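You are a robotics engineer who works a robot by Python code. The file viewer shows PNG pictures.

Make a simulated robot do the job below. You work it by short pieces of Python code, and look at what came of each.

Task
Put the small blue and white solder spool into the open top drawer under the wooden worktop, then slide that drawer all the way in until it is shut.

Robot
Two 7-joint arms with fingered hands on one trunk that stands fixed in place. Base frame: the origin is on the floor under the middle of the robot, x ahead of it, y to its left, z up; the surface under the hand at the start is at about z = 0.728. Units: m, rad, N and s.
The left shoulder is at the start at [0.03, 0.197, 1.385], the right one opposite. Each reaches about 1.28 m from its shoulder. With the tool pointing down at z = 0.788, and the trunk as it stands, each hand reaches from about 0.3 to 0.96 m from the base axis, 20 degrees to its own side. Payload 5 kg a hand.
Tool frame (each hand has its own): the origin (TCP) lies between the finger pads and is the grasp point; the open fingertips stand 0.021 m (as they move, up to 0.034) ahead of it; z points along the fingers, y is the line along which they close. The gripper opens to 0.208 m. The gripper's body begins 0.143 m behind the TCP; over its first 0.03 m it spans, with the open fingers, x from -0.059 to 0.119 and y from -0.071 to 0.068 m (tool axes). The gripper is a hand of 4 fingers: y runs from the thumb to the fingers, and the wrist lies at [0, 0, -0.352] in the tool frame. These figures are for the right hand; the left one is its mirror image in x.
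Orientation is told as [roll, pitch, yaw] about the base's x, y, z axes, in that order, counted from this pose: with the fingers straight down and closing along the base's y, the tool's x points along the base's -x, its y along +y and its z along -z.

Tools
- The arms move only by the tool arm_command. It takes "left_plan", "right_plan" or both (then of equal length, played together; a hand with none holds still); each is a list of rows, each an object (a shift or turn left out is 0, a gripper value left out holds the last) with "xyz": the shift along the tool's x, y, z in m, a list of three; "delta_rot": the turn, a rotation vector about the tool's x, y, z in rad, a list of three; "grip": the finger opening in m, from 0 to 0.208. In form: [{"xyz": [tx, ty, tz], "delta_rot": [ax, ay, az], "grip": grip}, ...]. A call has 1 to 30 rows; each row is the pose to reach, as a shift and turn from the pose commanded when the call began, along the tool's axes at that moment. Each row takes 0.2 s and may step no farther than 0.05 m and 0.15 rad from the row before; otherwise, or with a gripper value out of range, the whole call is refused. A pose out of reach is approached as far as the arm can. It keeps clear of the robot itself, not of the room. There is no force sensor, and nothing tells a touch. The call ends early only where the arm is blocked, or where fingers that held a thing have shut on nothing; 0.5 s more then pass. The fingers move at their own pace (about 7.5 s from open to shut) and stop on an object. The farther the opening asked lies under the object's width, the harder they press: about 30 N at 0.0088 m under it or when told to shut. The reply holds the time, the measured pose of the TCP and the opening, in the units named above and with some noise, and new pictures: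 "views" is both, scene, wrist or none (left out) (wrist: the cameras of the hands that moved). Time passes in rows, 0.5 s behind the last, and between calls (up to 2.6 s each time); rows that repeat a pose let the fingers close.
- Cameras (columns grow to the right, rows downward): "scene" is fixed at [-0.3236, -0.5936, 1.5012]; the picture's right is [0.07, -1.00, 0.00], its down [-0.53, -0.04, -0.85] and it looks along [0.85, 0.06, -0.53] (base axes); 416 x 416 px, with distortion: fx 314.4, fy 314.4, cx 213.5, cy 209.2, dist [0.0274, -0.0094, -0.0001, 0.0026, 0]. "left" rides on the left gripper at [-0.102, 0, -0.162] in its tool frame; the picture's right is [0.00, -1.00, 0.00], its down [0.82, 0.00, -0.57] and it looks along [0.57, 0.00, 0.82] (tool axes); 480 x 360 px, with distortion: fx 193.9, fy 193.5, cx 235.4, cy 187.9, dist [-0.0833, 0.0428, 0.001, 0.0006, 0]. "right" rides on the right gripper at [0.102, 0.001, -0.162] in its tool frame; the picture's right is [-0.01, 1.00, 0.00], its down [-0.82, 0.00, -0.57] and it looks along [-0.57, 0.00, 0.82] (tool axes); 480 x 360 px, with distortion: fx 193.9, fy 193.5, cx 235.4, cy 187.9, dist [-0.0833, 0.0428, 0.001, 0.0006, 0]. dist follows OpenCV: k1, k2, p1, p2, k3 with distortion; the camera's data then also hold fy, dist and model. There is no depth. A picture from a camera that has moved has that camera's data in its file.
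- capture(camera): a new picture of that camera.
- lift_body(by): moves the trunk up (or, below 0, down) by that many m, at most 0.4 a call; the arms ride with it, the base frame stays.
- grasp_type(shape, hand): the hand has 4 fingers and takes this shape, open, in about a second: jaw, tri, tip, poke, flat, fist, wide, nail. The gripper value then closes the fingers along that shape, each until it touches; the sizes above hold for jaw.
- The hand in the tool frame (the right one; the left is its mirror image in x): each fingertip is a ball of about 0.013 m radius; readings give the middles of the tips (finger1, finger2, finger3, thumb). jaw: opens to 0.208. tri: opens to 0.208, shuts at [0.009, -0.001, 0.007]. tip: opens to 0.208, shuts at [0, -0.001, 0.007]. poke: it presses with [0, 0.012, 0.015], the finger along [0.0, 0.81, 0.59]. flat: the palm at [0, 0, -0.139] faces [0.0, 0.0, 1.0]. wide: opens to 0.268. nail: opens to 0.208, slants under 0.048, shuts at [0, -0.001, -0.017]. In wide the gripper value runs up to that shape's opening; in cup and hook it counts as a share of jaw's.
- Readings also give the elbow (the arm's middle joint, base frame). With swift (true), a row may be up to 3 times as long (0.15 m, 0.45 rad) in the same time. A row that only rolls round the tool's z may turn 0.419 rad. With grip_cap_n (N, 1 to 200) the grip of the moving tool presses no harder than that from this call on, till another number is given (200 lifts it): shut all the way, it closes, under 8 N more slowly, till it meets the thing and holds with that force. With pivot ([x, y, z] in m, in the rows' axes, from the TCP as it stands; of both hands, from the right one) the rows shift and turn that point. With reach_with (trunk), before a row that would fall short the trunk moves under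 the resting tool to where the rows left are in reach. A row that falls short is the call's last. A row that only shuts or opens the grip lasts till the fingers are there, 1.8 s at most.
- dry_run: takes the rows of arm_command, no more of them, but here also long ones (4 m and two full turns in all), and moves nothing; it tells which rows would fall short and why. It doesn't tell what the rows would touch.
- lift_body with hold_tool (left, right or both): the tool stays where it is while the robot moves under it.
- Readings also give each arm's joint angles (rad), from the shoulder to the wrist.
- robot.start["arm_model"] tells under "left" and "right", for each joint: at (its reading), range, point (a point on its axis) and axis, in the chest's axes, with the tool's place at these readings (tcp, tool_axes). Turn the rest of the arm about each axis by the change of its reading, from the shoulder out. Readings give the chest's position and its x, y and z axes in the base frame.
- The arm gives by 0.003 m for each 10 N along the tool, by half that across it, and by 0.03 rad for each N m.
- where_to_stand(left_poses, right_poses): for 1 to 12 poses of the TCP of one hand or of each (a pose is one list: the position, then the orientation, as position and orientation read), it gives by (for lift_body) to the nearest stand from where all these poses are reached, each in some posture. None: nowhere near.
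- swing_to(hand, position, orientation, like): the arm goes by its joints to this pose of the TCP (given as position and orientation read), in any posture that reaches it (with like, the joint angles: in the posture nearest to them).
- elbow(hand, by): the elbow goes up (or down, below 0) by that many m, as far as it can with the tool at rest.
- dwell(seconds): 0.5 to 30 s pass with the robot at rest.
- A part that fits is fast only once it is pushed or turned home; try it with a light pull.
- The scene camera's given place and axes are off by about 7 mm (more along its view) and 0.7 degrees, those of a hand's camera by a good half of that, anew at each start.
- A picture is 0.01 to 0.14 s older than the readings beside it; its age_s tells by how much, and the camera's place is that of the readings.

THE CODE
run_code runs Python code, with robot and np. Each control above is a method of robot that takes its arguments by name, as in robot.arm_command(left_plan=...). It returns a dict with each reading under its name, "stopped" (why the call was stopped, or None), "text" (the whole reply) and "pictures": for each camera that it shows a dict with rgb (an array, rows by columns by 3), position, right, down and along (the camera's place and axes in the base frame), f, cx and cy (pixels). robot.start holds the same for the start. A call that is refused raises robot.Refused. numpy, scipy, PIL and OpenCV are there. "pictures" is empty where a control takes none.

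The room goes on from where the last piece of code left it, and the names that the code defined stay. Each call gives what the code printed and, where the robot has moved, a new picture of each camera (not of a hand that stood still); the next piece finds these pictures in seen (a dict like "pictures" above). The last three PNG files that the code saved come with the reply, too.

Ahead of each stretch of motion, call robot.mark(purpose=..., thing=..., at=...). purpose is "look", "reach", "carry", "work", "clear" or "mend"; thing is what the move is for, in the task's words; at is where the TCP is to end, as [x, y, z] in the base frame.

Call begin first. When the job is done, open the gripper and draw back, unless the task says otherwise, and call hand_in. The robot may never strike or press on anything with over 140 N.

Request:
begin()

```text
The code runs in /workdir/runs/start0.
time_s: 0.0
left_position: [0.5519, -0.023, 1.1342]
left_orientation: [0.001, 0.0, 0.001]
left_finger_gap: 0.2081
left_shape: jaw
left_fingertips: [[-0.0373, 0.1165, 0.0083], [-0.0001, 0.1166, 0.0082], [0.0369, 0.116, 0.008], [-0.0004, -0.1194, 0.0062]]
left_joint angles: [-0.871, 0.654, -0.55, 1.998, 0.003, 0.7, 1.963]
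left_elbow: [0.254, 0.0993, 1.7971]
right_position: [0.538, -0.6586, 1.1345]
right_orientation: [0.002, 0.002, 0.0]
right_finger_gap: 0.208
right_shape: jaw
right_fingertips: [[0.0371, 0.1154, 0.0088], [-0.0003, 0.1159, 0.0093], [-0.0371, 0.1161, 0.009], [0.0002, -0.1188, 0.0055]]
right_joint angles: [0.607, 0.405, -0.072, 1.646, -0.314, 0.892, -2.068]
right_elbow: [0.2149, -0.465, 1.7368]
trunk travel left (down, up): [-0.237, 0.253]
chest position: [0.0051, -0.0033, 1.3832]
chest axes: [[1.0, -0.0004, -0.0033], [0.0004, 1.0, 0.0023], [0.0033, -0.0023, 1.0]]
at 0 s; pictures: scene, right, left
```

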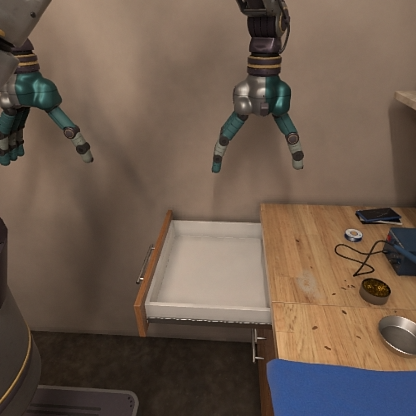

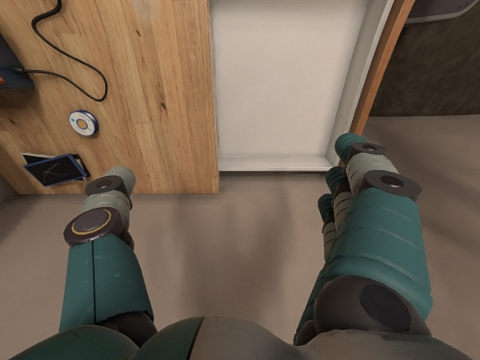

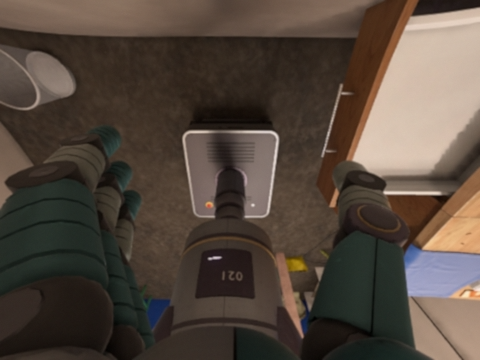

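```python
from PIL import Image
import cv2, json
S=robot.start
print(S.keys())
for k,v in S['pictures'].items():
    print(k,{a:(b if a!='rgb' else b.shape) for a,b in v.items()})
    Image.fromarray(v['rgb']).resize((v['rgb'].shape[1]*3,v['rgb'].shape[0]*3),Image.BICUBIC).save(f'{k}.png')
print(S['arm_model'])
print(S['text'])
```

```text
dict_keys(['stopped', 'text', 'time_s', 'left_position', 'left_orientation', 'left_finger_gap', 'left_shape', 'left_fingertips', 'left_joint angles', 'left_elbow', 'right_position', 'right_orientation', 'right_finger_gap', 'right_shape', 'right_fingertips', 'right_joint angles', 'right_elbow', 'trunk travel left (down, up)', 'chest position', 'chest axes', 'pictures', 'arm_model'])
scene {'position': array([-0.3236, -0.5936,  1.5012]), 'right': array([ 0.0743, -0.9972,  0.    ]), 'down': array([-0.527 , -0.0393, -0.849 ]), 'along': array([ 0.8466,  0.0631, -0.5285]), 'f': 314.4, 'cx': 213.5, 'cy': 209.2, 'fy': 314.4, 'dist': array([ 0.0274, -0.0094, -0.0001,  0.0026,  0.    ]), 'model': 'radial', 'age_s': 0.024, 'rgb': (416, 416, 3)}
right {'position': array([ 0.4366, -0.6581,  1.2971]), 'right': array([4.2e-03, 1.0e+00, 4.0e-04]), 'down': array([ 0.8208, -0.0037,  0.5713]), 'along': array([ 0.5713, -0.002 , -0.8208]), 'f': 193.9, 'cx': 235.4, 'cy': 187.9, 'fy': 193.5, 'dist': array([-0.0833,  0.0428,  0.001 ,  0.0006,  0.    ]), 'model': 'radial', 'age_s': 0.029, 'rgb': (360, 480, 3)}
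left {'position': array([ 0.6549, -0.0232,  1.296 ]), 'right': array([ 4.1e-03, -1.0e+00, -6.0e-04]), 'down': array([-0.82  , -0.0038,  0.5723]), 'along': array([-0.5723, -0.0019, -0.8201]), 'f': 193.9, 'cx': 235.4, 'cy': 187.9, 'fy': 193.5, 'dist': array([-0.0833,  0.0428,  0.001 ,  0.0006,  0.    ]), 'model': 'radial', 'age_s': 0.045, 'rgb': (360, 480, 3)}
{'left': {'at': [-0.87109, 0.6552, -0.54978, 1.99893, 0.00401, 0.6997, 1.96315], 'range': [[-2.25147, 2.25147], [-1.46608, 2.05949], [-2.56563, 2.56563], [0.03491, 2.56563], [-2.86234, 2.86234], [-2.00713, 2.00713], [-3.00197, 3.00197]], 'point': [[0.026, 0.1387, -0.1657], [0.0255, 0.2001, 0.0013], [0.0814, 0.1766, 0.1314], [0.2478, 0.1067, 0.4168], [0.3627, 0.0588, 0.3372], [0.5427, -0.0161, 0.1088], [0.5431, -0.0163, 0.0388]], 'axis': [[-0.0031, 0.3451, 0.9386], [0.7657, 0.6045, -0.2197], [-0.3894, 0.1638, -0.9064], [0.3854, 0.9227, 0.0012], [-0.5994, 0.2493, 0.7607], [0.3826, 0.9239, -0.0014], [-0.0057, 0.0039, 1.0]], 'slides': [False, False, False, False, False, False, False], 'tcp': [0.5448, -0.0174, -0.2433], 'tool_axes': [[-1.0, 0.0003, -0.0057], [0.0003, 1.0, -0.0039], [0.0057, -0.0039, -1.0]]}, 'right': {'at': [0.6079, 0.40439, -0.07173, 1.64637, -0.31486, 0.89134, -2.06734], 'range': [[-2.25147, 2.25147], [-1.46608, 2.05949], [-2.56563, 2.56563], [0.03491, 2.56563], [-2.86234, 2.86234], [-2.00713, 2.00713], [-3.00197, 3.00197]], 'point': [[0.026, -0.133, -0.1651], [0.0255, -0.1936, 0.0023], [0.0715, -0.2689, 0.1155], [0.2095, -0.4624, 0.3553], [0.3227, -0.539, 0.2993], [0.5291, -0.6511, 0.1121], [0.5295, -0.6514, 0.0421]], 'axis': [[0.0031, 0.3407, -0.9402], [0.5702, 0.7717, 0.2815], [0.3204, -0.5245, 0.7888], [0.623, 0.744, 0.2416], [0.6873, -0.3732, -0.6232], [0.4767, 0.8791, -0.0007], [0.0055, -0.0037, -1.0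]], 'slides': [False, False, False, False, False, False, False], 'tcp': [0.5311, -0.6524, -0.24], 'tool_axes': [[-1.0, 0.0003, -0.0055], [0.0004, 1.0, -0.0037], [0.0055, -0.0037, -1.0]]}}
time_s: 0.0
left_position: [0.5519, -0.023, 1.1342]
left_orientation: [0.001, 0.0, 0.001]
left_finger_gap: 0.2081
left_shape: jaw
left_fingertips: [[-0.0373, 0.1165, 0.0083], [-0.0001, 0.1166, 0.0082], [0.0369, 0.116, 0.008], [-0.0004, -0.1194, 0.0062]]
left_joint angles: [-0.871, 0.654, -0.55, 1.998, 0.003, 0.7, 1.963]
left_elbow: [0.254, 0.0993, 1.7971]
right_position: [0.538, -0.6586, 1.1345]
right_orientation: [0.002, 0.002, 0.0]
right_finger_gap: 0.208
right_shape: jaw
right_fingertips: [[0.0371, 0.1154, 0.0088], [-0.0003, 0.1159, 0.0093], [-0.0371, 0.1161, 0.009], [0.0002, -0.1188, 0.0055]]
right_joint angles: [0.607, 0.405, -0.072, 1.646, -0.314, 0.892, -2.068]
right_elbow: [0.2149, -0.465, 1.7368]
trunk travel left (down, up): [-0.237, 0.253]
chest position: [0.0051, -0.0033, 1.3832]
chest axes: [[1.0, -0.0004, -0.0033], [0.0004, 1.0, 0.0023], [0.0033, -0.0023, 1.0]]
at 0 s; pictures: scene.png, right.png, left.png
```

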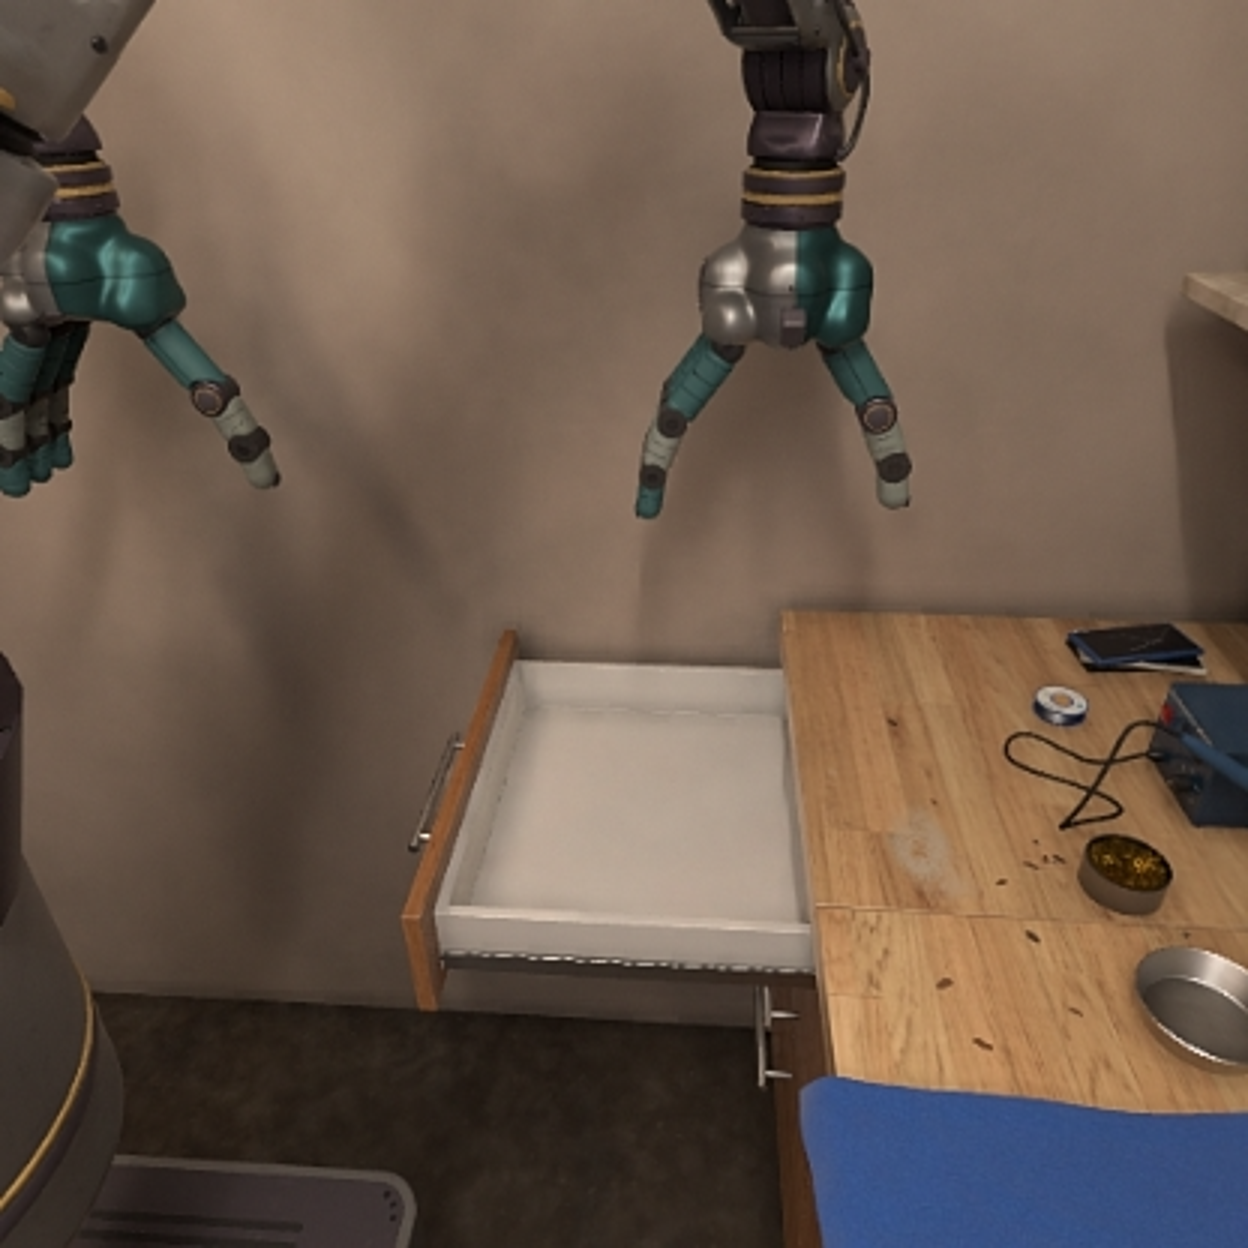

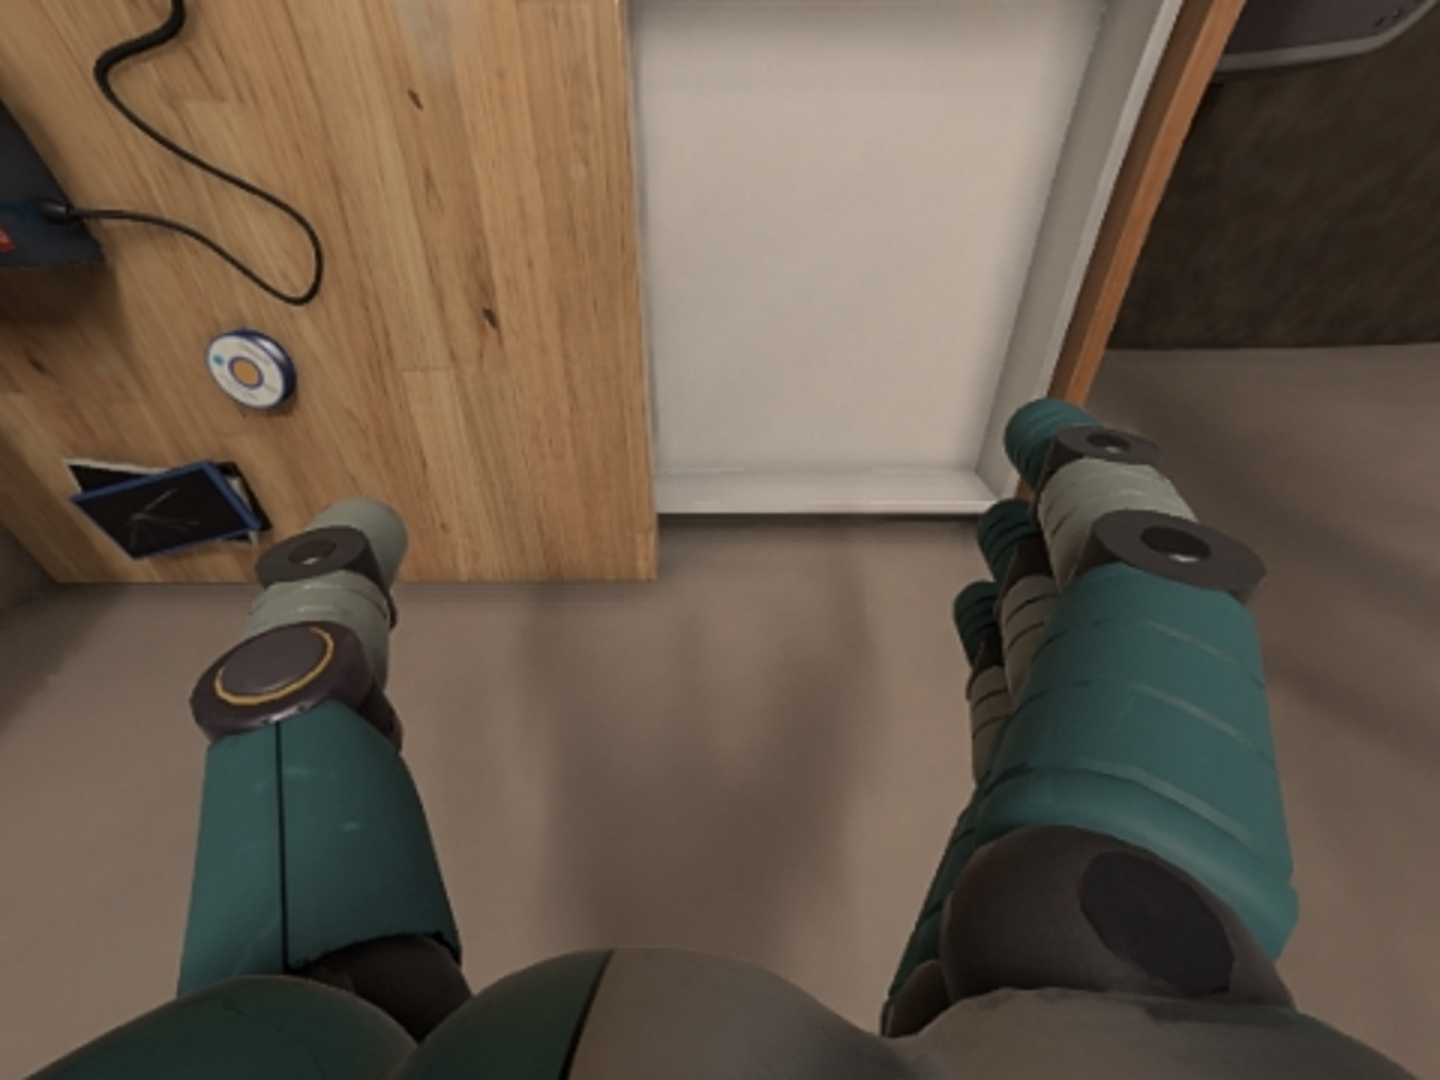

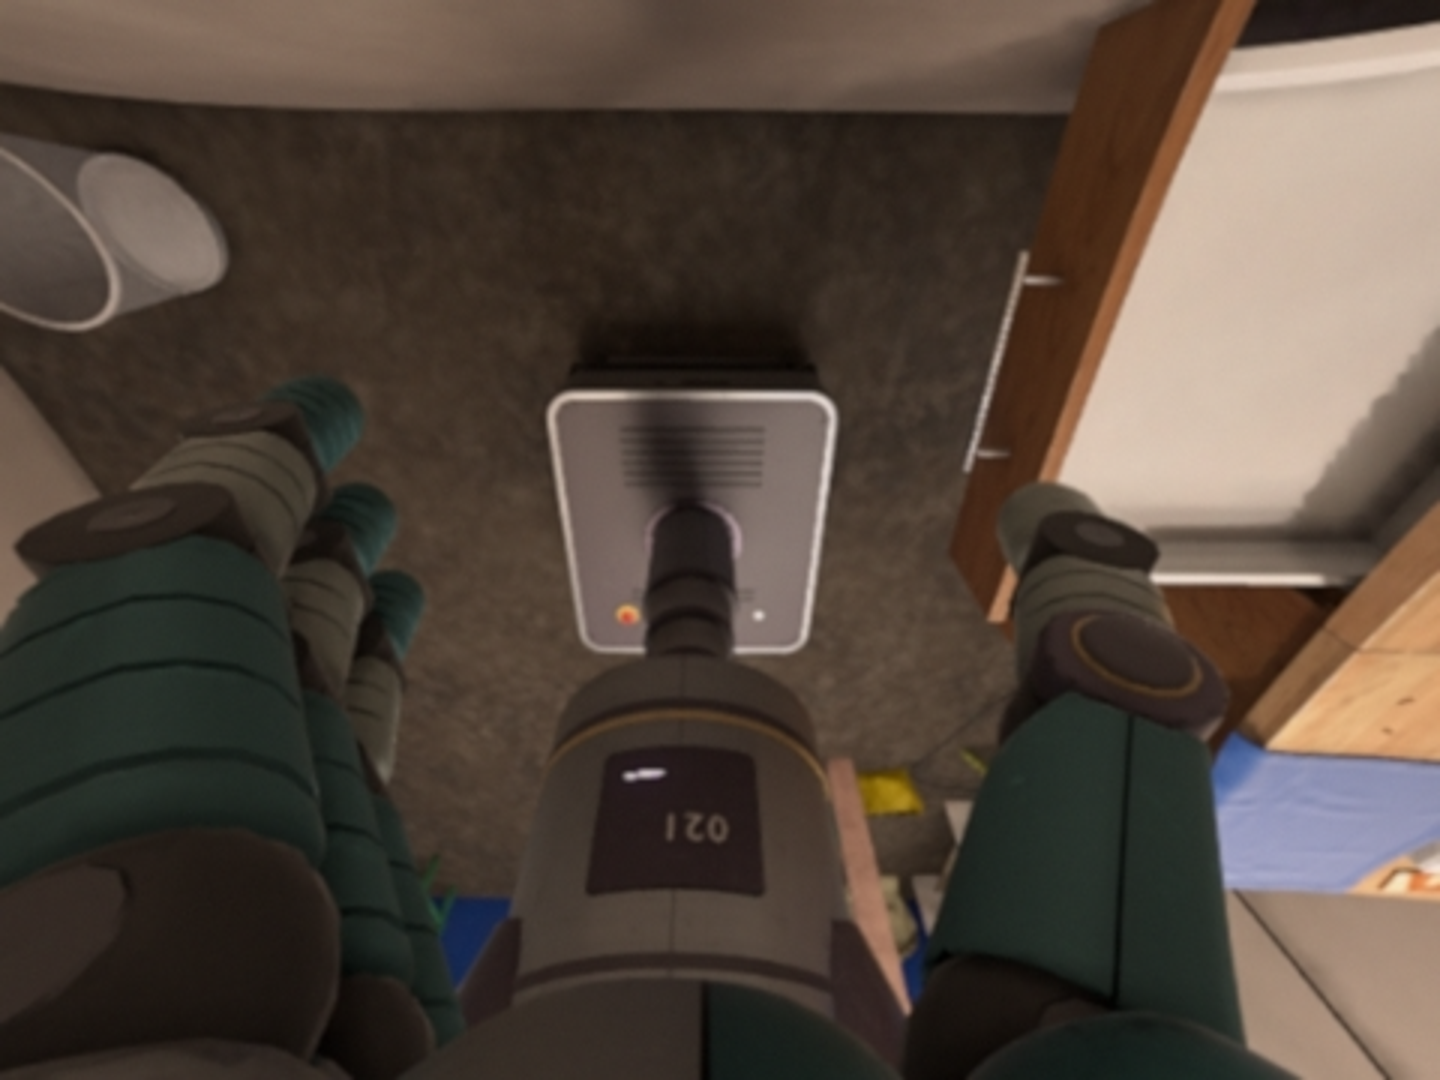

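```python
from scipy.spatial.transform import Rotation as Rot
def KM(c): return np.array([[c['f'],0,c['cx']],[0,c['fy'],c['cy']],[0,0,1.]])
def ray(c,u,v):
    p=cv2.undistortPointsIter(np.array([[[u,v]]],float),KM(c),np.array(c['dist'],float),None,None,(3,100,1e-9))[0,0]
    d=p[0]*np.array(c['right'])+p[1]*np.array(c['down'])+np.array(c['along'])
    return np.array(c['position']),d/np.linalg.norm(d)
def onz(c,u,v,z):
    o,d=ray(c,u,v); return o+d*(z-o[2])/d[2]
def onax(c,u,v,ax,val):
    o,d=ray(c,u,v); return o+d*(val-o[ax])/d[ax]
def tri(*obs):
    A=np.zeros((3,3));b=np.zeros(3);R=[]
    for c,u,v in obs:
        o,d=ray(c,u,v);M=np.eye(3)-np.outer(d,d);A+=M;b+=M@o;R.append((o,M))
    p=np.linalg.solve(A,b)
    return p.round(4),[round(float(np.linalg.norm(M@(p-o))),4) for o,M in R]
def proj(c,P):
    P=np.atleast_2d(P)-np.array(c['position'])
    Q=np.stack([P@np.array(c['right']),P@np.array(c['down']),P@np.array(c['along'])],1)
    return cv2.projectPoints(Q,np.zeros(3),np.zeros(3),KM(c),np.array(c['dist'],float))[0][:,0]
def crop(c,x0,y0,x1,y1,s,name):
    im=Image.fromarray(c['rgb']).crop((x0,y0,x1,y1)).resize(((x1-x0)*s,(y1-y0)*s),Image.BICUBIC); im.save(name)
sc,rc,lc=[S['pictures'][k] for k in ('scene','right','left')]
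t=lambda c,u,v:(c,(u+.5)/3-.5,(v+.5)/3-.5)
print('corner',tri(t(sc,783,612),t(rc,657,579)))
print('knot',tri(t(sc,893,722),t(rc,489,318)))
print('spool',tri(t(sc,1061,698),t(rc,247,371)))
print('knot2',tri(t(sc,934,802),t(rc,415,99)))
print('handle far',tri(t(sc,456,735),t(lc,1024,253)))
print('handle near',tri(t(sc,414,849),t(lc,968,470)))
print('front near top',tri(t(sc,403,916),t(lc,989,620)))
print('front near bot',tri(t(sc,419,1007),t(lc,949,552)))
print('floor far corner',tri(t(sc,528,705),t(rc,977,470)))
print('wall far top corner',tri(t(sc,520,661),t(rc,1000,505)))
crop(sc,320,190,416,290,10,'a.png'); crop(rc,0,60,140,200,8,'b.png'); crop(sc,120,195,290,375,6,'c.png')
```

```text
corner (array([ 0.7554, -0.7029,  0.8621]), [0.0029, 0.0029])
knot (array([ 0.5215, -0.8097,  0.8669]), [0.003, 0.003])
spool (array([ 0.5491, -0.9879,  0.8888]), [0.0006, 0.0006])
knot2 (array([ 0.3968, -0.83  ,  0.8648]), [0.0022, 0.0022])
handle far (array([ 0.6008, -0.2898,  0.7552]), [0.0012, 0.0012])
handle near (array([ 0.3993, -0.2922,  0.7571]), [0.0001, 0.0001])
front near top (array([ 0.2526, -0.331 ,  0.8217]), [0.0009, 0.0009])
front near bot (array([ 0.2539, -0.3302,  0.6911]), [0.0001, 0.0001])
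floor far corner (array([ 0.7116, -0.3606,  0.7222]), [0.0018, 0.0018])
wall far top corner (array([ 0.7229, -0.3545,  0.7847]), [0.0054, 0.0054])
at 0 s; pictures: a.png, b.png, c.png
```

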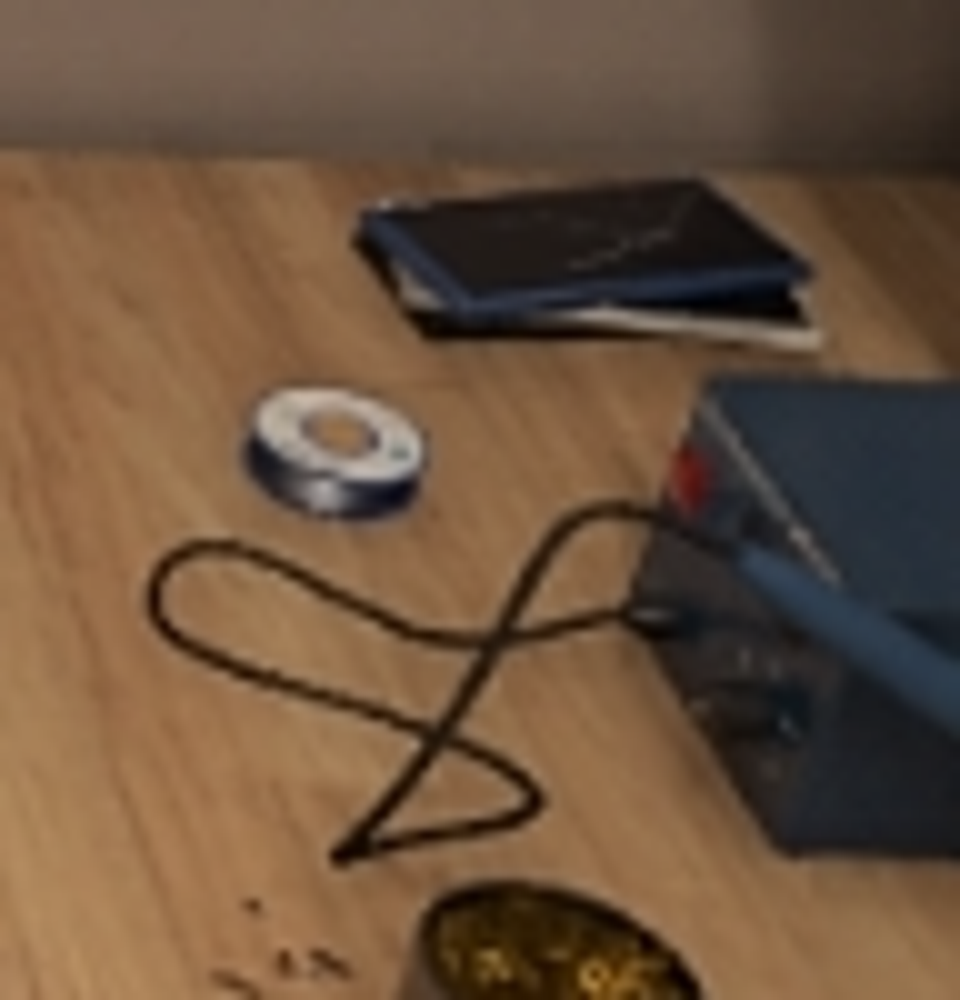

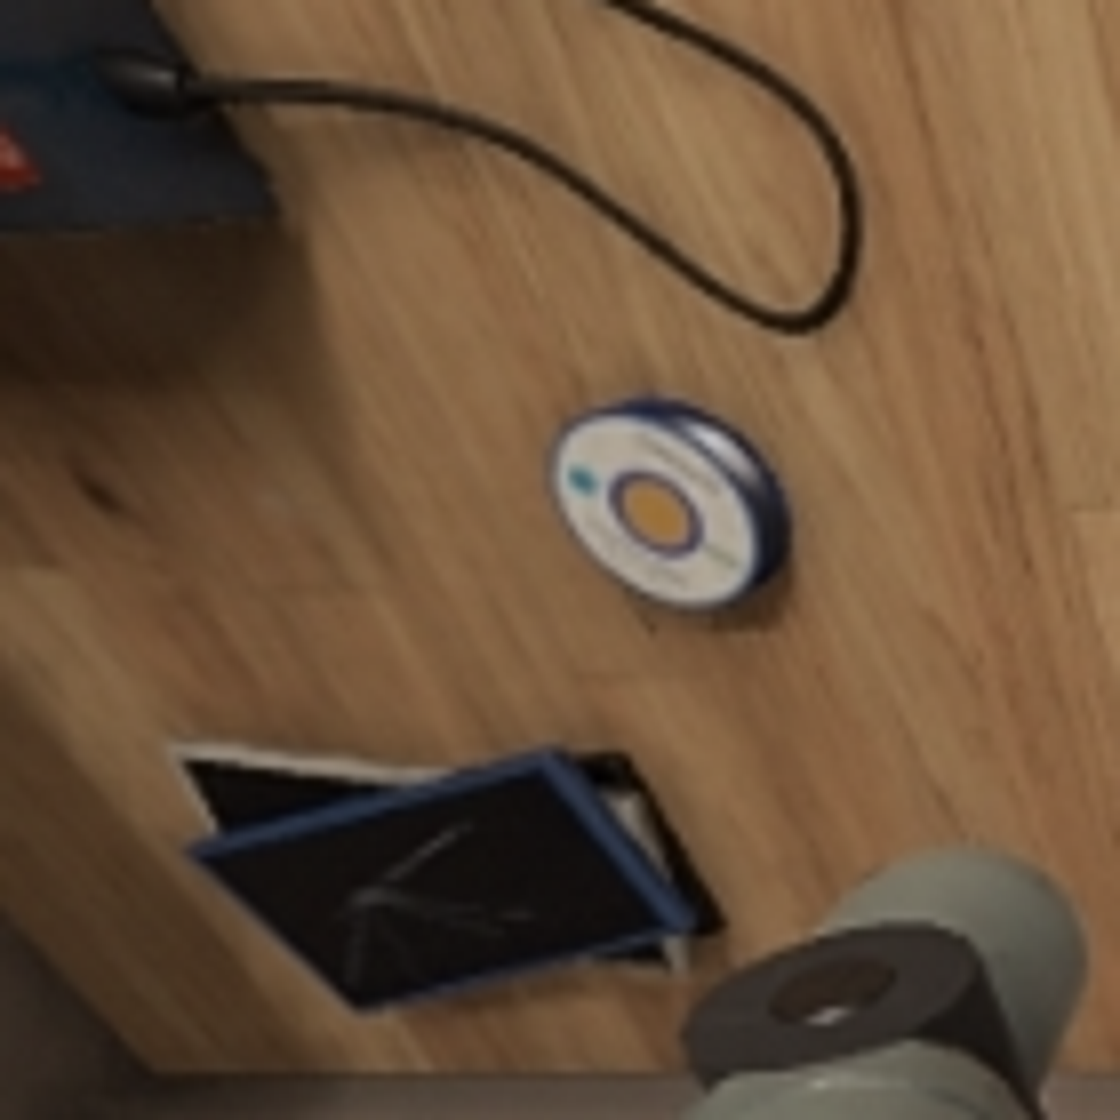

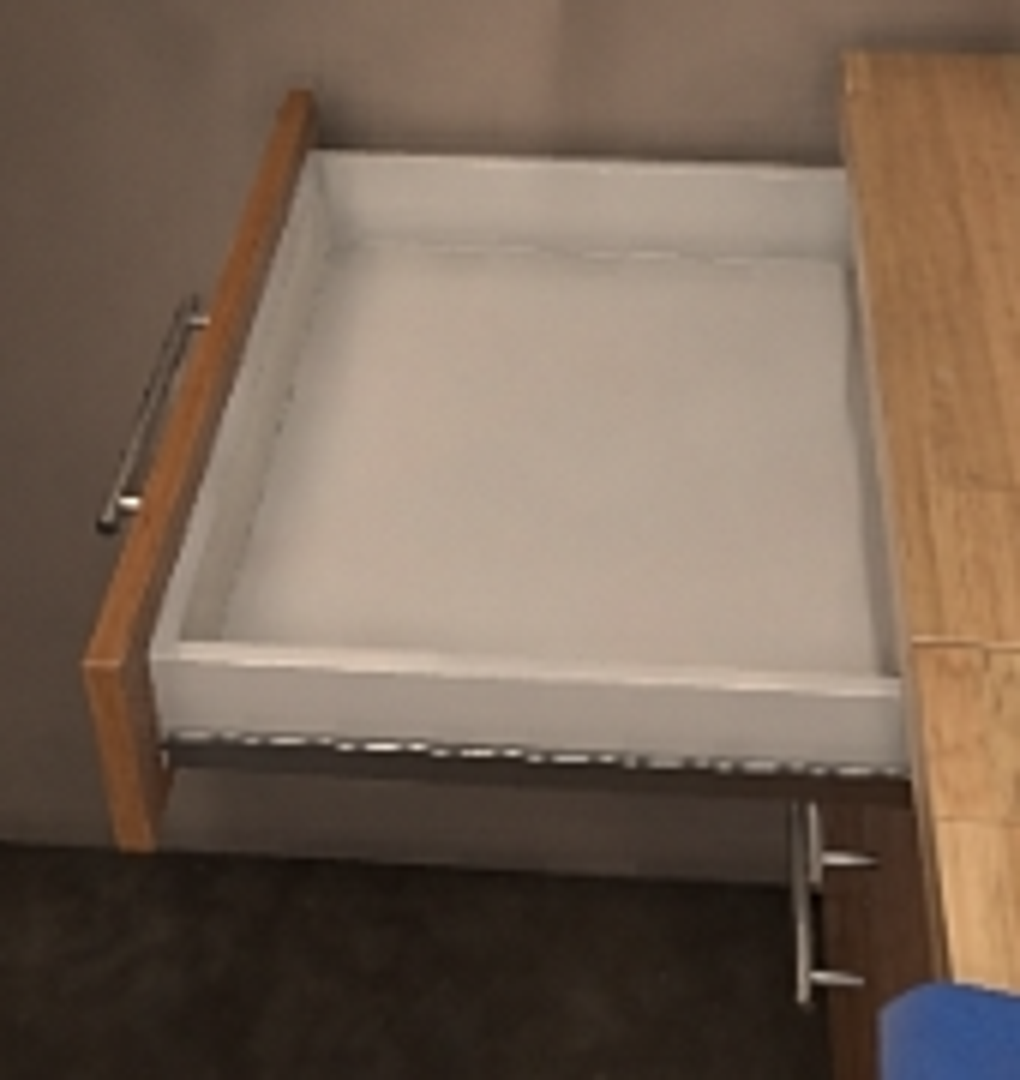

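```python
a=lambda u,v:(sc,320+(u+.5)/10-.5,190+(v+.5)/10-.5)
b=lambda u,v:(rc,(u+.5)/8-.5,60+(v+.5)/8-.5)
c=lambda u,v:(sc,120+(u+.5)/6-.5,195+(v+.5)/6-.5)
print('spool c',tri(a(338,432),b(655,513)))
print('dot',tri(a(399,452),b(581,480)))
for uv in [(548,470),(580,560),(700,612),(762,560),(720,460),(620,407)]:
    print(onz(*b(*uv),0.887).round(4))
for uv in [(248,430),(428,440),(335,385),(345,483)]:
    print('s',onz(*a(*uv),0.887).round(4))
print('station bottom far corner',tri(a(632,590),b(278,212)),onz(*b(278,212),.865))
print('station top far corner',onax(*a(708,375),0,0.49))
print('station near bottom',onz(*a(785,855),.865))
print('red',tri(a(690,480),b(5,160)))
print('cord',[onz(*b(*uv),.868).round(3) for uv in [(800,325),(850,220),(600,200),(400,105),(200,90)]])
print('phones',[onz(*b(*uv),.87).round(3) for uv in [(625,755),(170,745),(725,930)]])
print('phone top',tri(a(465,305),b(550,750)))
print('wall foot',onz(*t(sc,200,997),0),onz(*t(sc,740,1025),0),onz(*t(lc,700,108),0),onz(*t(rc,1200,348),0))
print('shelf',[onax(*t(sc,1185,275),0,x).round(3) for x in (0.76,0.7,0.5)])
print('worktop edge',[onz(*c(*uv),.865).round(3) for uv in [(845,55),(912,640),(950,980)]],[onz(*t(rc,*uv),.865).round(3) for uv in [(657,579),(628,0)]])
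print('front top',[onz(*c(*uv),.822).round(3) for uv in [(85,662),(122,662),(290,90),(312,90)]])
print('lower handle',[onax(*c(*uv),0,x).round(3) for uv,x in [((803,1000),0.4),((862,980),0.42),((816,885),0.4),((875,860),0.42)]])
```

```text
spool c (array([ 0.55  , -0.9895,  0.8872]), [0.0016, 0.0016])
dot (array([ 0.5412, -1.0061,  0.8865]), [0.0016, 0.0016])
[ 0.5389 -1.0152  0.887 ]
[ 0.563  -1.0187  0.887 ]
[ 0.5781 -0.9916  0.887 ]
[ 0.5638 -0.9676  0.887 ]
[ 0.5369 -0.9677  0.887 ]
[ 0.5232 -0.9882  0.887 ]
s [ 0.5475 -0.9589  0.887 ]
s [ 0.5463 -1.0153  0.887 ]
s [ 0.5758 -0.9947  0.887 ]
s [ 0.5205 -0.9816  0.887 ]
station bottom far corner (array([ 0.4806, -1.0557,  0.8793]), [0.0013, 0.0013]) [ 0.48189082 -1.06748976  0.865     ]
station top far corner [ 0.49       -1.06131465  0.95496666]
station near bottom [ 0.38151739 -1.06559724  0.865     ]
red (array([ 0.4688, -1.0538,  0.9301]), [0.0016, 0.0016])
cord [array([ 0.507, -0.945,  0.868]), array([ 0.483, -0.922,  0.868]), array([ 0.478, -0.984,  0.868]), array([ 0.458, -1.021,  0.868]), array([ 0.457, -1.065,  0.868])]
phones [array([ 0.629, -1.05 ,  0.87 ]), array([ 0.625, -1.186,  0.87 ]), array([ 0.692, -1.046,  0.87 ])]
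phone top (array([ 0.6155, -1.0474,  0.8955]), [0.0003, 0.0003])
wall foot [0.73906568 0.30328518 0.        ] [ 0.75358864 -0.68952388  0.        ] [ 0.75447228 -0.00861787  0.        ] [0.75364243 0.4379412  0.        ]
shelf [array([ 0.76 , -1.082,  1.287]), array([ 0.7  , -1.055,  1.299]), array([ 0.5  , -0.965,  1.338])]
worktop edge [array([ 0.75 , -0.699,  0.865]), array([ 0.256, -0.701,  0.865]), array([ 0.098, -0.702,  0.865])] [array([ 0.753, -0.705,  0.865]), array([ 0.355, -0.702,  0.865])]
front top [array([ 0.253, -0.331,  0.822]), array([ 0.254, -0.348,  0.822]), array([ 0.748, -0.327,  0.822]), array([ 0.749, -0.342,  0.822])]
lower handle [array([ 0.4  , -0.691,  0.377]), array([ 0.42 , -0.729,  0.372]), array([ 0.4  , -0.691,  0.492]), array([ 0.42 , -0.728,  0.492])]
at 0 s; pictures: none, as the robot has not moved
```

```python
from scipy.spatial.transform import Slerp
from scipy.interpolate import CubicSpline
np.set_printoptions(precision=4,suppress=True)
RREF=np.diag([-1.,1,-1])
def R_of(rpy): return Rot.from_euler('xyz',rpy).as_matrix()@RREF
def rpy_of(R): return Rot.from_matrix(R@RREF.T).as_euler('xyz')
def Rz(d): return Rot.from_euler('z',d,degrees=True).as_matrix()
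def Ry(d): return Rot.from_euler('y',d,degrees=True).as_matrix()
def Rx(d): return Rot.from_euler('x',d,degrees=True).as_matrix()
cmd={h:(np.array(S[h+'_position']),R_of(S[h+'_orientation'])) for h in('left','right')}
def rows(h,poses,grip=None):
    p0,R0=cmd[h];out=[]
    for i,(p,R) in enumerate(poses):
        r={'xyz':[float(x) for x in R0.T@(np.array(p)-p0)],'delta_rot':[float(x) for x in Rot.from_matrix(R0.T@R).as_rotvec()]}
        if grip is not None: r['grip']=float(grip[i] if hasattr(grip,'__len__') else grip)
        out.append(r)
    return out
def bez(P,s):
    P=[np.array(p,float) for p in P]
    while len(P)>1: P=[(1-s)*a+s*b for a,b in zip(P[:-1],P[1:])]
    return P[0]
def ease(t): return 0.5-0.5*np.cos(np.pi*np.clip(t,0,1))
def path(h,ctrl,R1,n,rwin=(0,1),start=None):
    p0,R0=start or cmd[h];P=[p0]+list(ctrl)
    ss=np.linspace(0,1,400);pts=np.array([bez(P,s) for s in ss]);L=np.r_[0,np.cumsum(np.linalg.norm(np.diff(pts,axis=0),axis=1))]
    sl=Slerp([0,1],Rot.from_matrix([R0,R1]));out=[]
    for i in range(1,n+1):
        e=ease(i/n);s=np.interp(e*L[-1],L,ss)
        out.append((bez(P,s),sl(ease((i/n-rwin[0])/(rwin[1]-rwin[0]))).as_matrix()))
    return out
def steps(h,poses):
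    q=[cmd[h]]+poses
    return max(np.linalg.norm(a[0]-b[0]) for a,b in zip(q,q[1:])),max(Rot.from_matrix(a[1].T@b[1]).magnitude() for a,b in zip(q,q[1:]))
Rg=Rz(-60)@Ry(-20)@RREF
print(Rg,rpy_of(Rg))
spool=np.array([0.55,-0.99,0.887])
pre=spool-0.075*Rg[:,2]
P1=path('right',[pre-0.10*Rg[:,2],pre],Rg,20)
print(pre,steps('right',P1))
print(robot.dry_run(right_plan=rows('right',P1+[(spool-0.03*Rg[:,2],Rg),(spool,Rg)],0.085))['text'])
crop(sc,356,70,416,150,12,'a.png')
for phi in (45,55):
    Rl=Rx(-phi)@RREF
    print(Rl[:,2])
    print(robot.dry_run(left_plan=rows('left',[([0.5,-0.24,0.756],Rl),([0.5,-0.5,0.756],Rl),([0.5,-0.69,0.756],Rl)]))['text'])
```

```text
[[-0.4698  0.866   0.171 ]
 [ 0.8138  0.5    -0.2962]
 [-0.342   0.     -0.9397]] [ 0.     -0.3491 -1.0472]
[ 0.5372 -0.9678  0.9575] (np.float64(0.02870430526654752), 0.08600709364512023)
every row is in reach
right fingertips at the last pose, as now bent (base frame): [[0.634, -0.903, 0.869], [0.652, -0.933, 0.882], [0.669, -0.963, 0.894], [0.448, -1.05, 0.884]]
[ 0.     -0.7071 -0.7071]
every row is in reach
left fingertips at the last pose, as now bent (base frame): [[0.535, -0.612, 0.67], [0.498, -0.612, 0.67], [0.461, -0.612, 0.67], [0.498, -0.778, 0.839]]
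[ 0.     -0.8192 -0.5736]
every row is in reach
left fingertips at the last pose, as now bent (base frame): [[0.535, -0.629, 0.658], [0.498, -0.629, 0.658], [0.461, -0.629, 0.658], [0.498, -0.763, 0.853]]
at 0 s; pictures: scene, a.png
```

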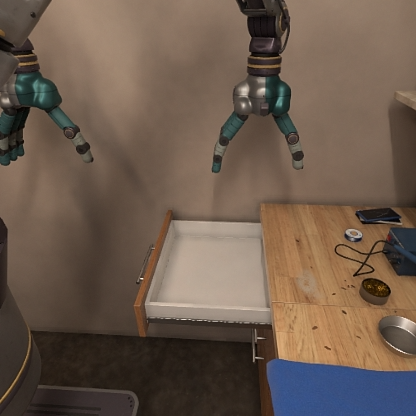

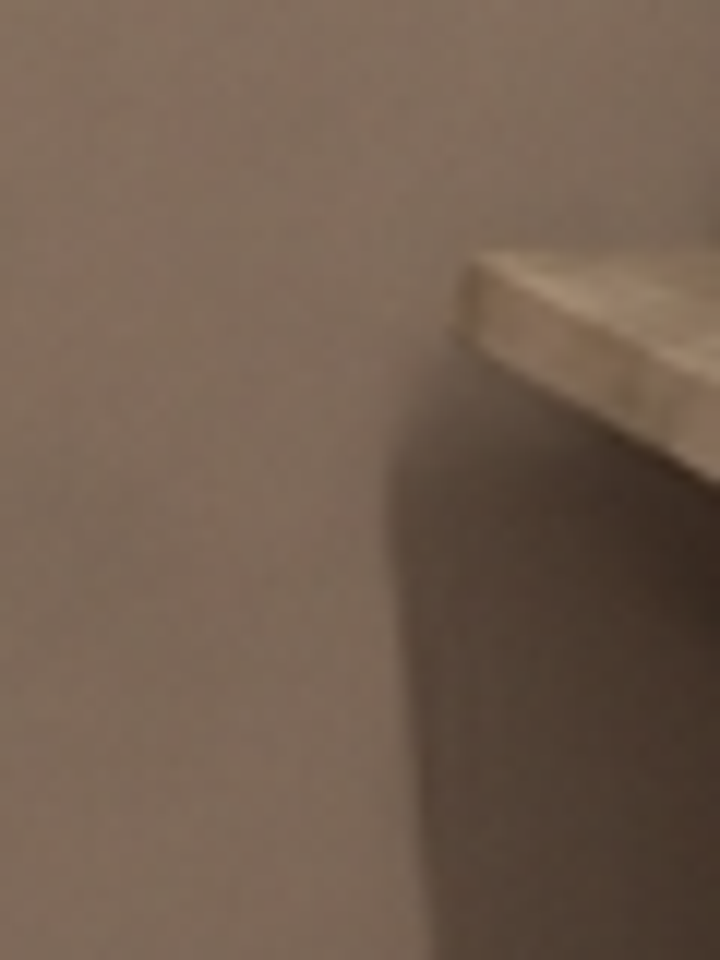

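```python
def show(r,h):
    print({k:r[k] for k in r if k.startswith(h) or k in('stopped','time_s','chest position')})
def go(plans,grips={},views='none',**kw):
    args={h+'_plan':rows(h,P,grips.get(h)) for h,P in plans.items()}
    r=robot.arm_command(views=views,**args,**kw)
    for h,P in plans.items():
        cmd[h]=(np.array(P[-1][0],float),P[-1][1]); show(r,h)
        print(h,'err',np.array(r[h+'_position'])-cmd[h][0],Rot.from_matrix(R_of(r[h+'_orientation'])@cmd[h][1].T).as_rotvec())
    return r
robot.mark(purpose='reach',thing='solder spool',at=[0.55,-0.99,0.887])
r=robot.grasp_type(shape='tip',hand='right'); show(r,'right')
pre=spool-0.065*Rg[:,2]
P1=path('right',[pre-0.10*Rg[:,2],pre],Rg,20)
r1=go({'right':P1},{'right':0.085})
print(r1['text'])
```

```text
{'stopped': None, 'time_s': 0.9, 'right_position': [0.5381, -0.6589, 1.1343], 'right_orientation': [0.003, 0.002, 0.0], 'right_finger_gap': 0.208, 'right_shape': 'tip', 'right_fingertips': [[0.0374, 0.1634, -0.018], [-0.0003, 0.1159, 0.0093], [-0.0371, 0.163, -0.0179], [-0.0001, -0.1203, 0.0061]], 'right_joint angles': [0.609, 0.407, -0.072, 1.642, -0.312, 0.894, -2.07], 'right_elbow': [0.2154, -0.4639, 1.7356], 'chest position': [0.0048, -0.0034, 1.3832]}
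{'stopped': None, 'time_s': 6.1, 'right_position': [0.5376, -0.9685, 0.9521], 'right_orientation': [0.002, -0.351, -1.047], 'right_finger_gap': 0.0854, 'right_shape': 'tip', 'right_fingertips': [[0.0373, 0.1647, -0.0202], [-0.0004, 0.0551, 0.0075], [-0.0375, 0.1639, -0.0201], [-0.0005, -0.0574, 0.0058]], 'right_joint angles': [0.831, 0.831, -0.265, 1.22, -0.04, 0.459, -1.471], 'right_elbow': [0.2795, -0.5699, 1.561], "right joints allow a turn about the tool's z of": [5.061, -2.094], 'chest position': [0.0044, -0.0048, 1.3834]}
right err [-0.0013  0.0022  0.004 ] [-0.0007 -0.0026  0.0009]
time_s: 6.1
left_position: [0.5519, -0.023, 1.1341]
left_orientation: [0.003, 0.002, 0.001]
left_finger_gap: 0.2081
left_shape: jaw
left_fingertips: [[-0.0373, 0.1165, 0.0083], [-0.0001, 0.1166, 0.0082], [0.0369, 0.116, 0.008], [-0.0004, -0.1194, 0.0062]]
left_joint angles: [-0.869, 0.654, -0.55, 1.998, 0.003, 0.702, 1.962]
left_elbow: [0.2524, 0.1011, 1.799]
right_position: [0.5376, -0.9685, 0.9521]
right_orientation: [0.002, -0.351, -1.047]
right_finger_gap: 0.0854
right_shape: tip
right_fingertips: [[0.0373, 0.1647, -0.0202], [-0.0004, 0.0551, 0.0075], [-0.0375, 0.1639, -0.0201], [-0.0005, -0.0574, 0.0058]]
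right_joint angles: [0.831, 0.831, -0.265, 1.22, -0.04, 0.459, -1.471]
right_elbow: [0.2795, -0.5699, 1.561]
right joints allow a turn about the tool's z of: [5.061, -2.094]
trunk travel left (down, up): [-0.237, 0.253]
chest position: [0.0044, -0.0048, 1.3834]
chest axes: [[1.0, 0.0, -0.0033], [0.0, 1.0, 0.0031], [0.0033, -0.0031, 1.0]]
at 6 s; pictures: scene, right
```

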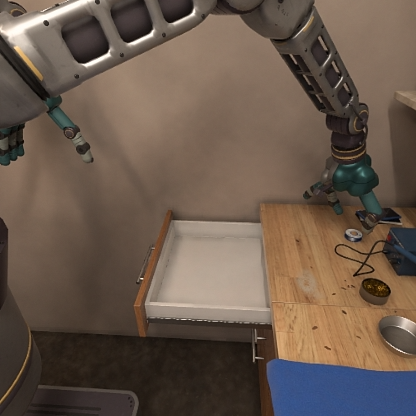

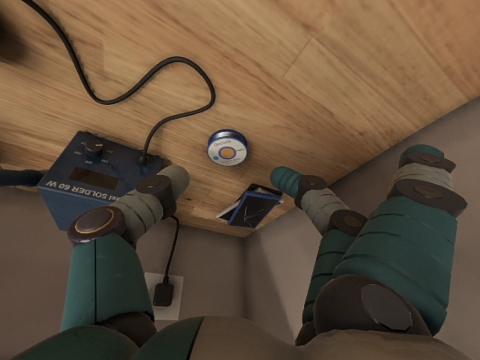

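```python
rc1=seen['right'];sc1=seen['scene']
print({k:v for k,v in rc1.items() if k!='rgb'})
q=robot.capture(camera='right');show(q,'right');rc1b=q['pictures']['right'];print(rc1b['position'],rc1b['along'])
Image.fromarray(rc1['rgb']).resize((1440,1080),Image.BICUBIC).save('a.png')
crop(rc1,150,115,310,235,8,'b.png'); crop(sc1,290,150,416,276,8,'c.png')
print('pred',proj(rc1,[[0.55,-0.9895,0.8872],[0.5412,-1.0061,0.8865]]))
p=np.array(r1['right_position']);R=R_of(r1['right_orientation'])
tips=p+np.array(r1['right_fingertips'])@R.T
print(tips,proj(rc1,tips),proj(sc1,tips))
```

```text
{'position': array([ 0.4624, -0.8372,  1.069 ]), 'right': array([0.8687, 0.4953, 0.0027]), 'down': array([ 0.2825, -0.5   ,  0.8187]), 'along': array([ 0.4068, -0.7104, -0.5743]), 'f': 193.9, 'cx': 235.4, 'cy': 187.9, 'fy': 193.5, 'dist': array([-0.0833,  0.0428,  0.001 ,  0.0006,  0.    ]), 'model': 'radial', 'age_s': 0.041}
{'stopped': None}
[ 0.4624 -0.8372  1.069 ] [ 0.4068 -0.7104 -0.5743]
pred [[235.5391 150.6644]
 [223.5904 155.8324]]
[[ 0.6591 -0.8497  0.9586]
 [ 0.5868 -0.9435  0.9453]
 [ 0.6936 -0.911   0.9842]
 [ 0.4892 -0.9994  0.9467]] [[436.9761 153.1689]
 [289.251  175.2299]
 [392.513  219.3131]
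 [179.1359 176.6995]] [[307.5853 195.7058]
 [340.0324 210.9968]
 [324.7921 185.193 ]
 [368.0165 228.5657]]
at 6 s; pictures: a.png, b.png, c.png
```

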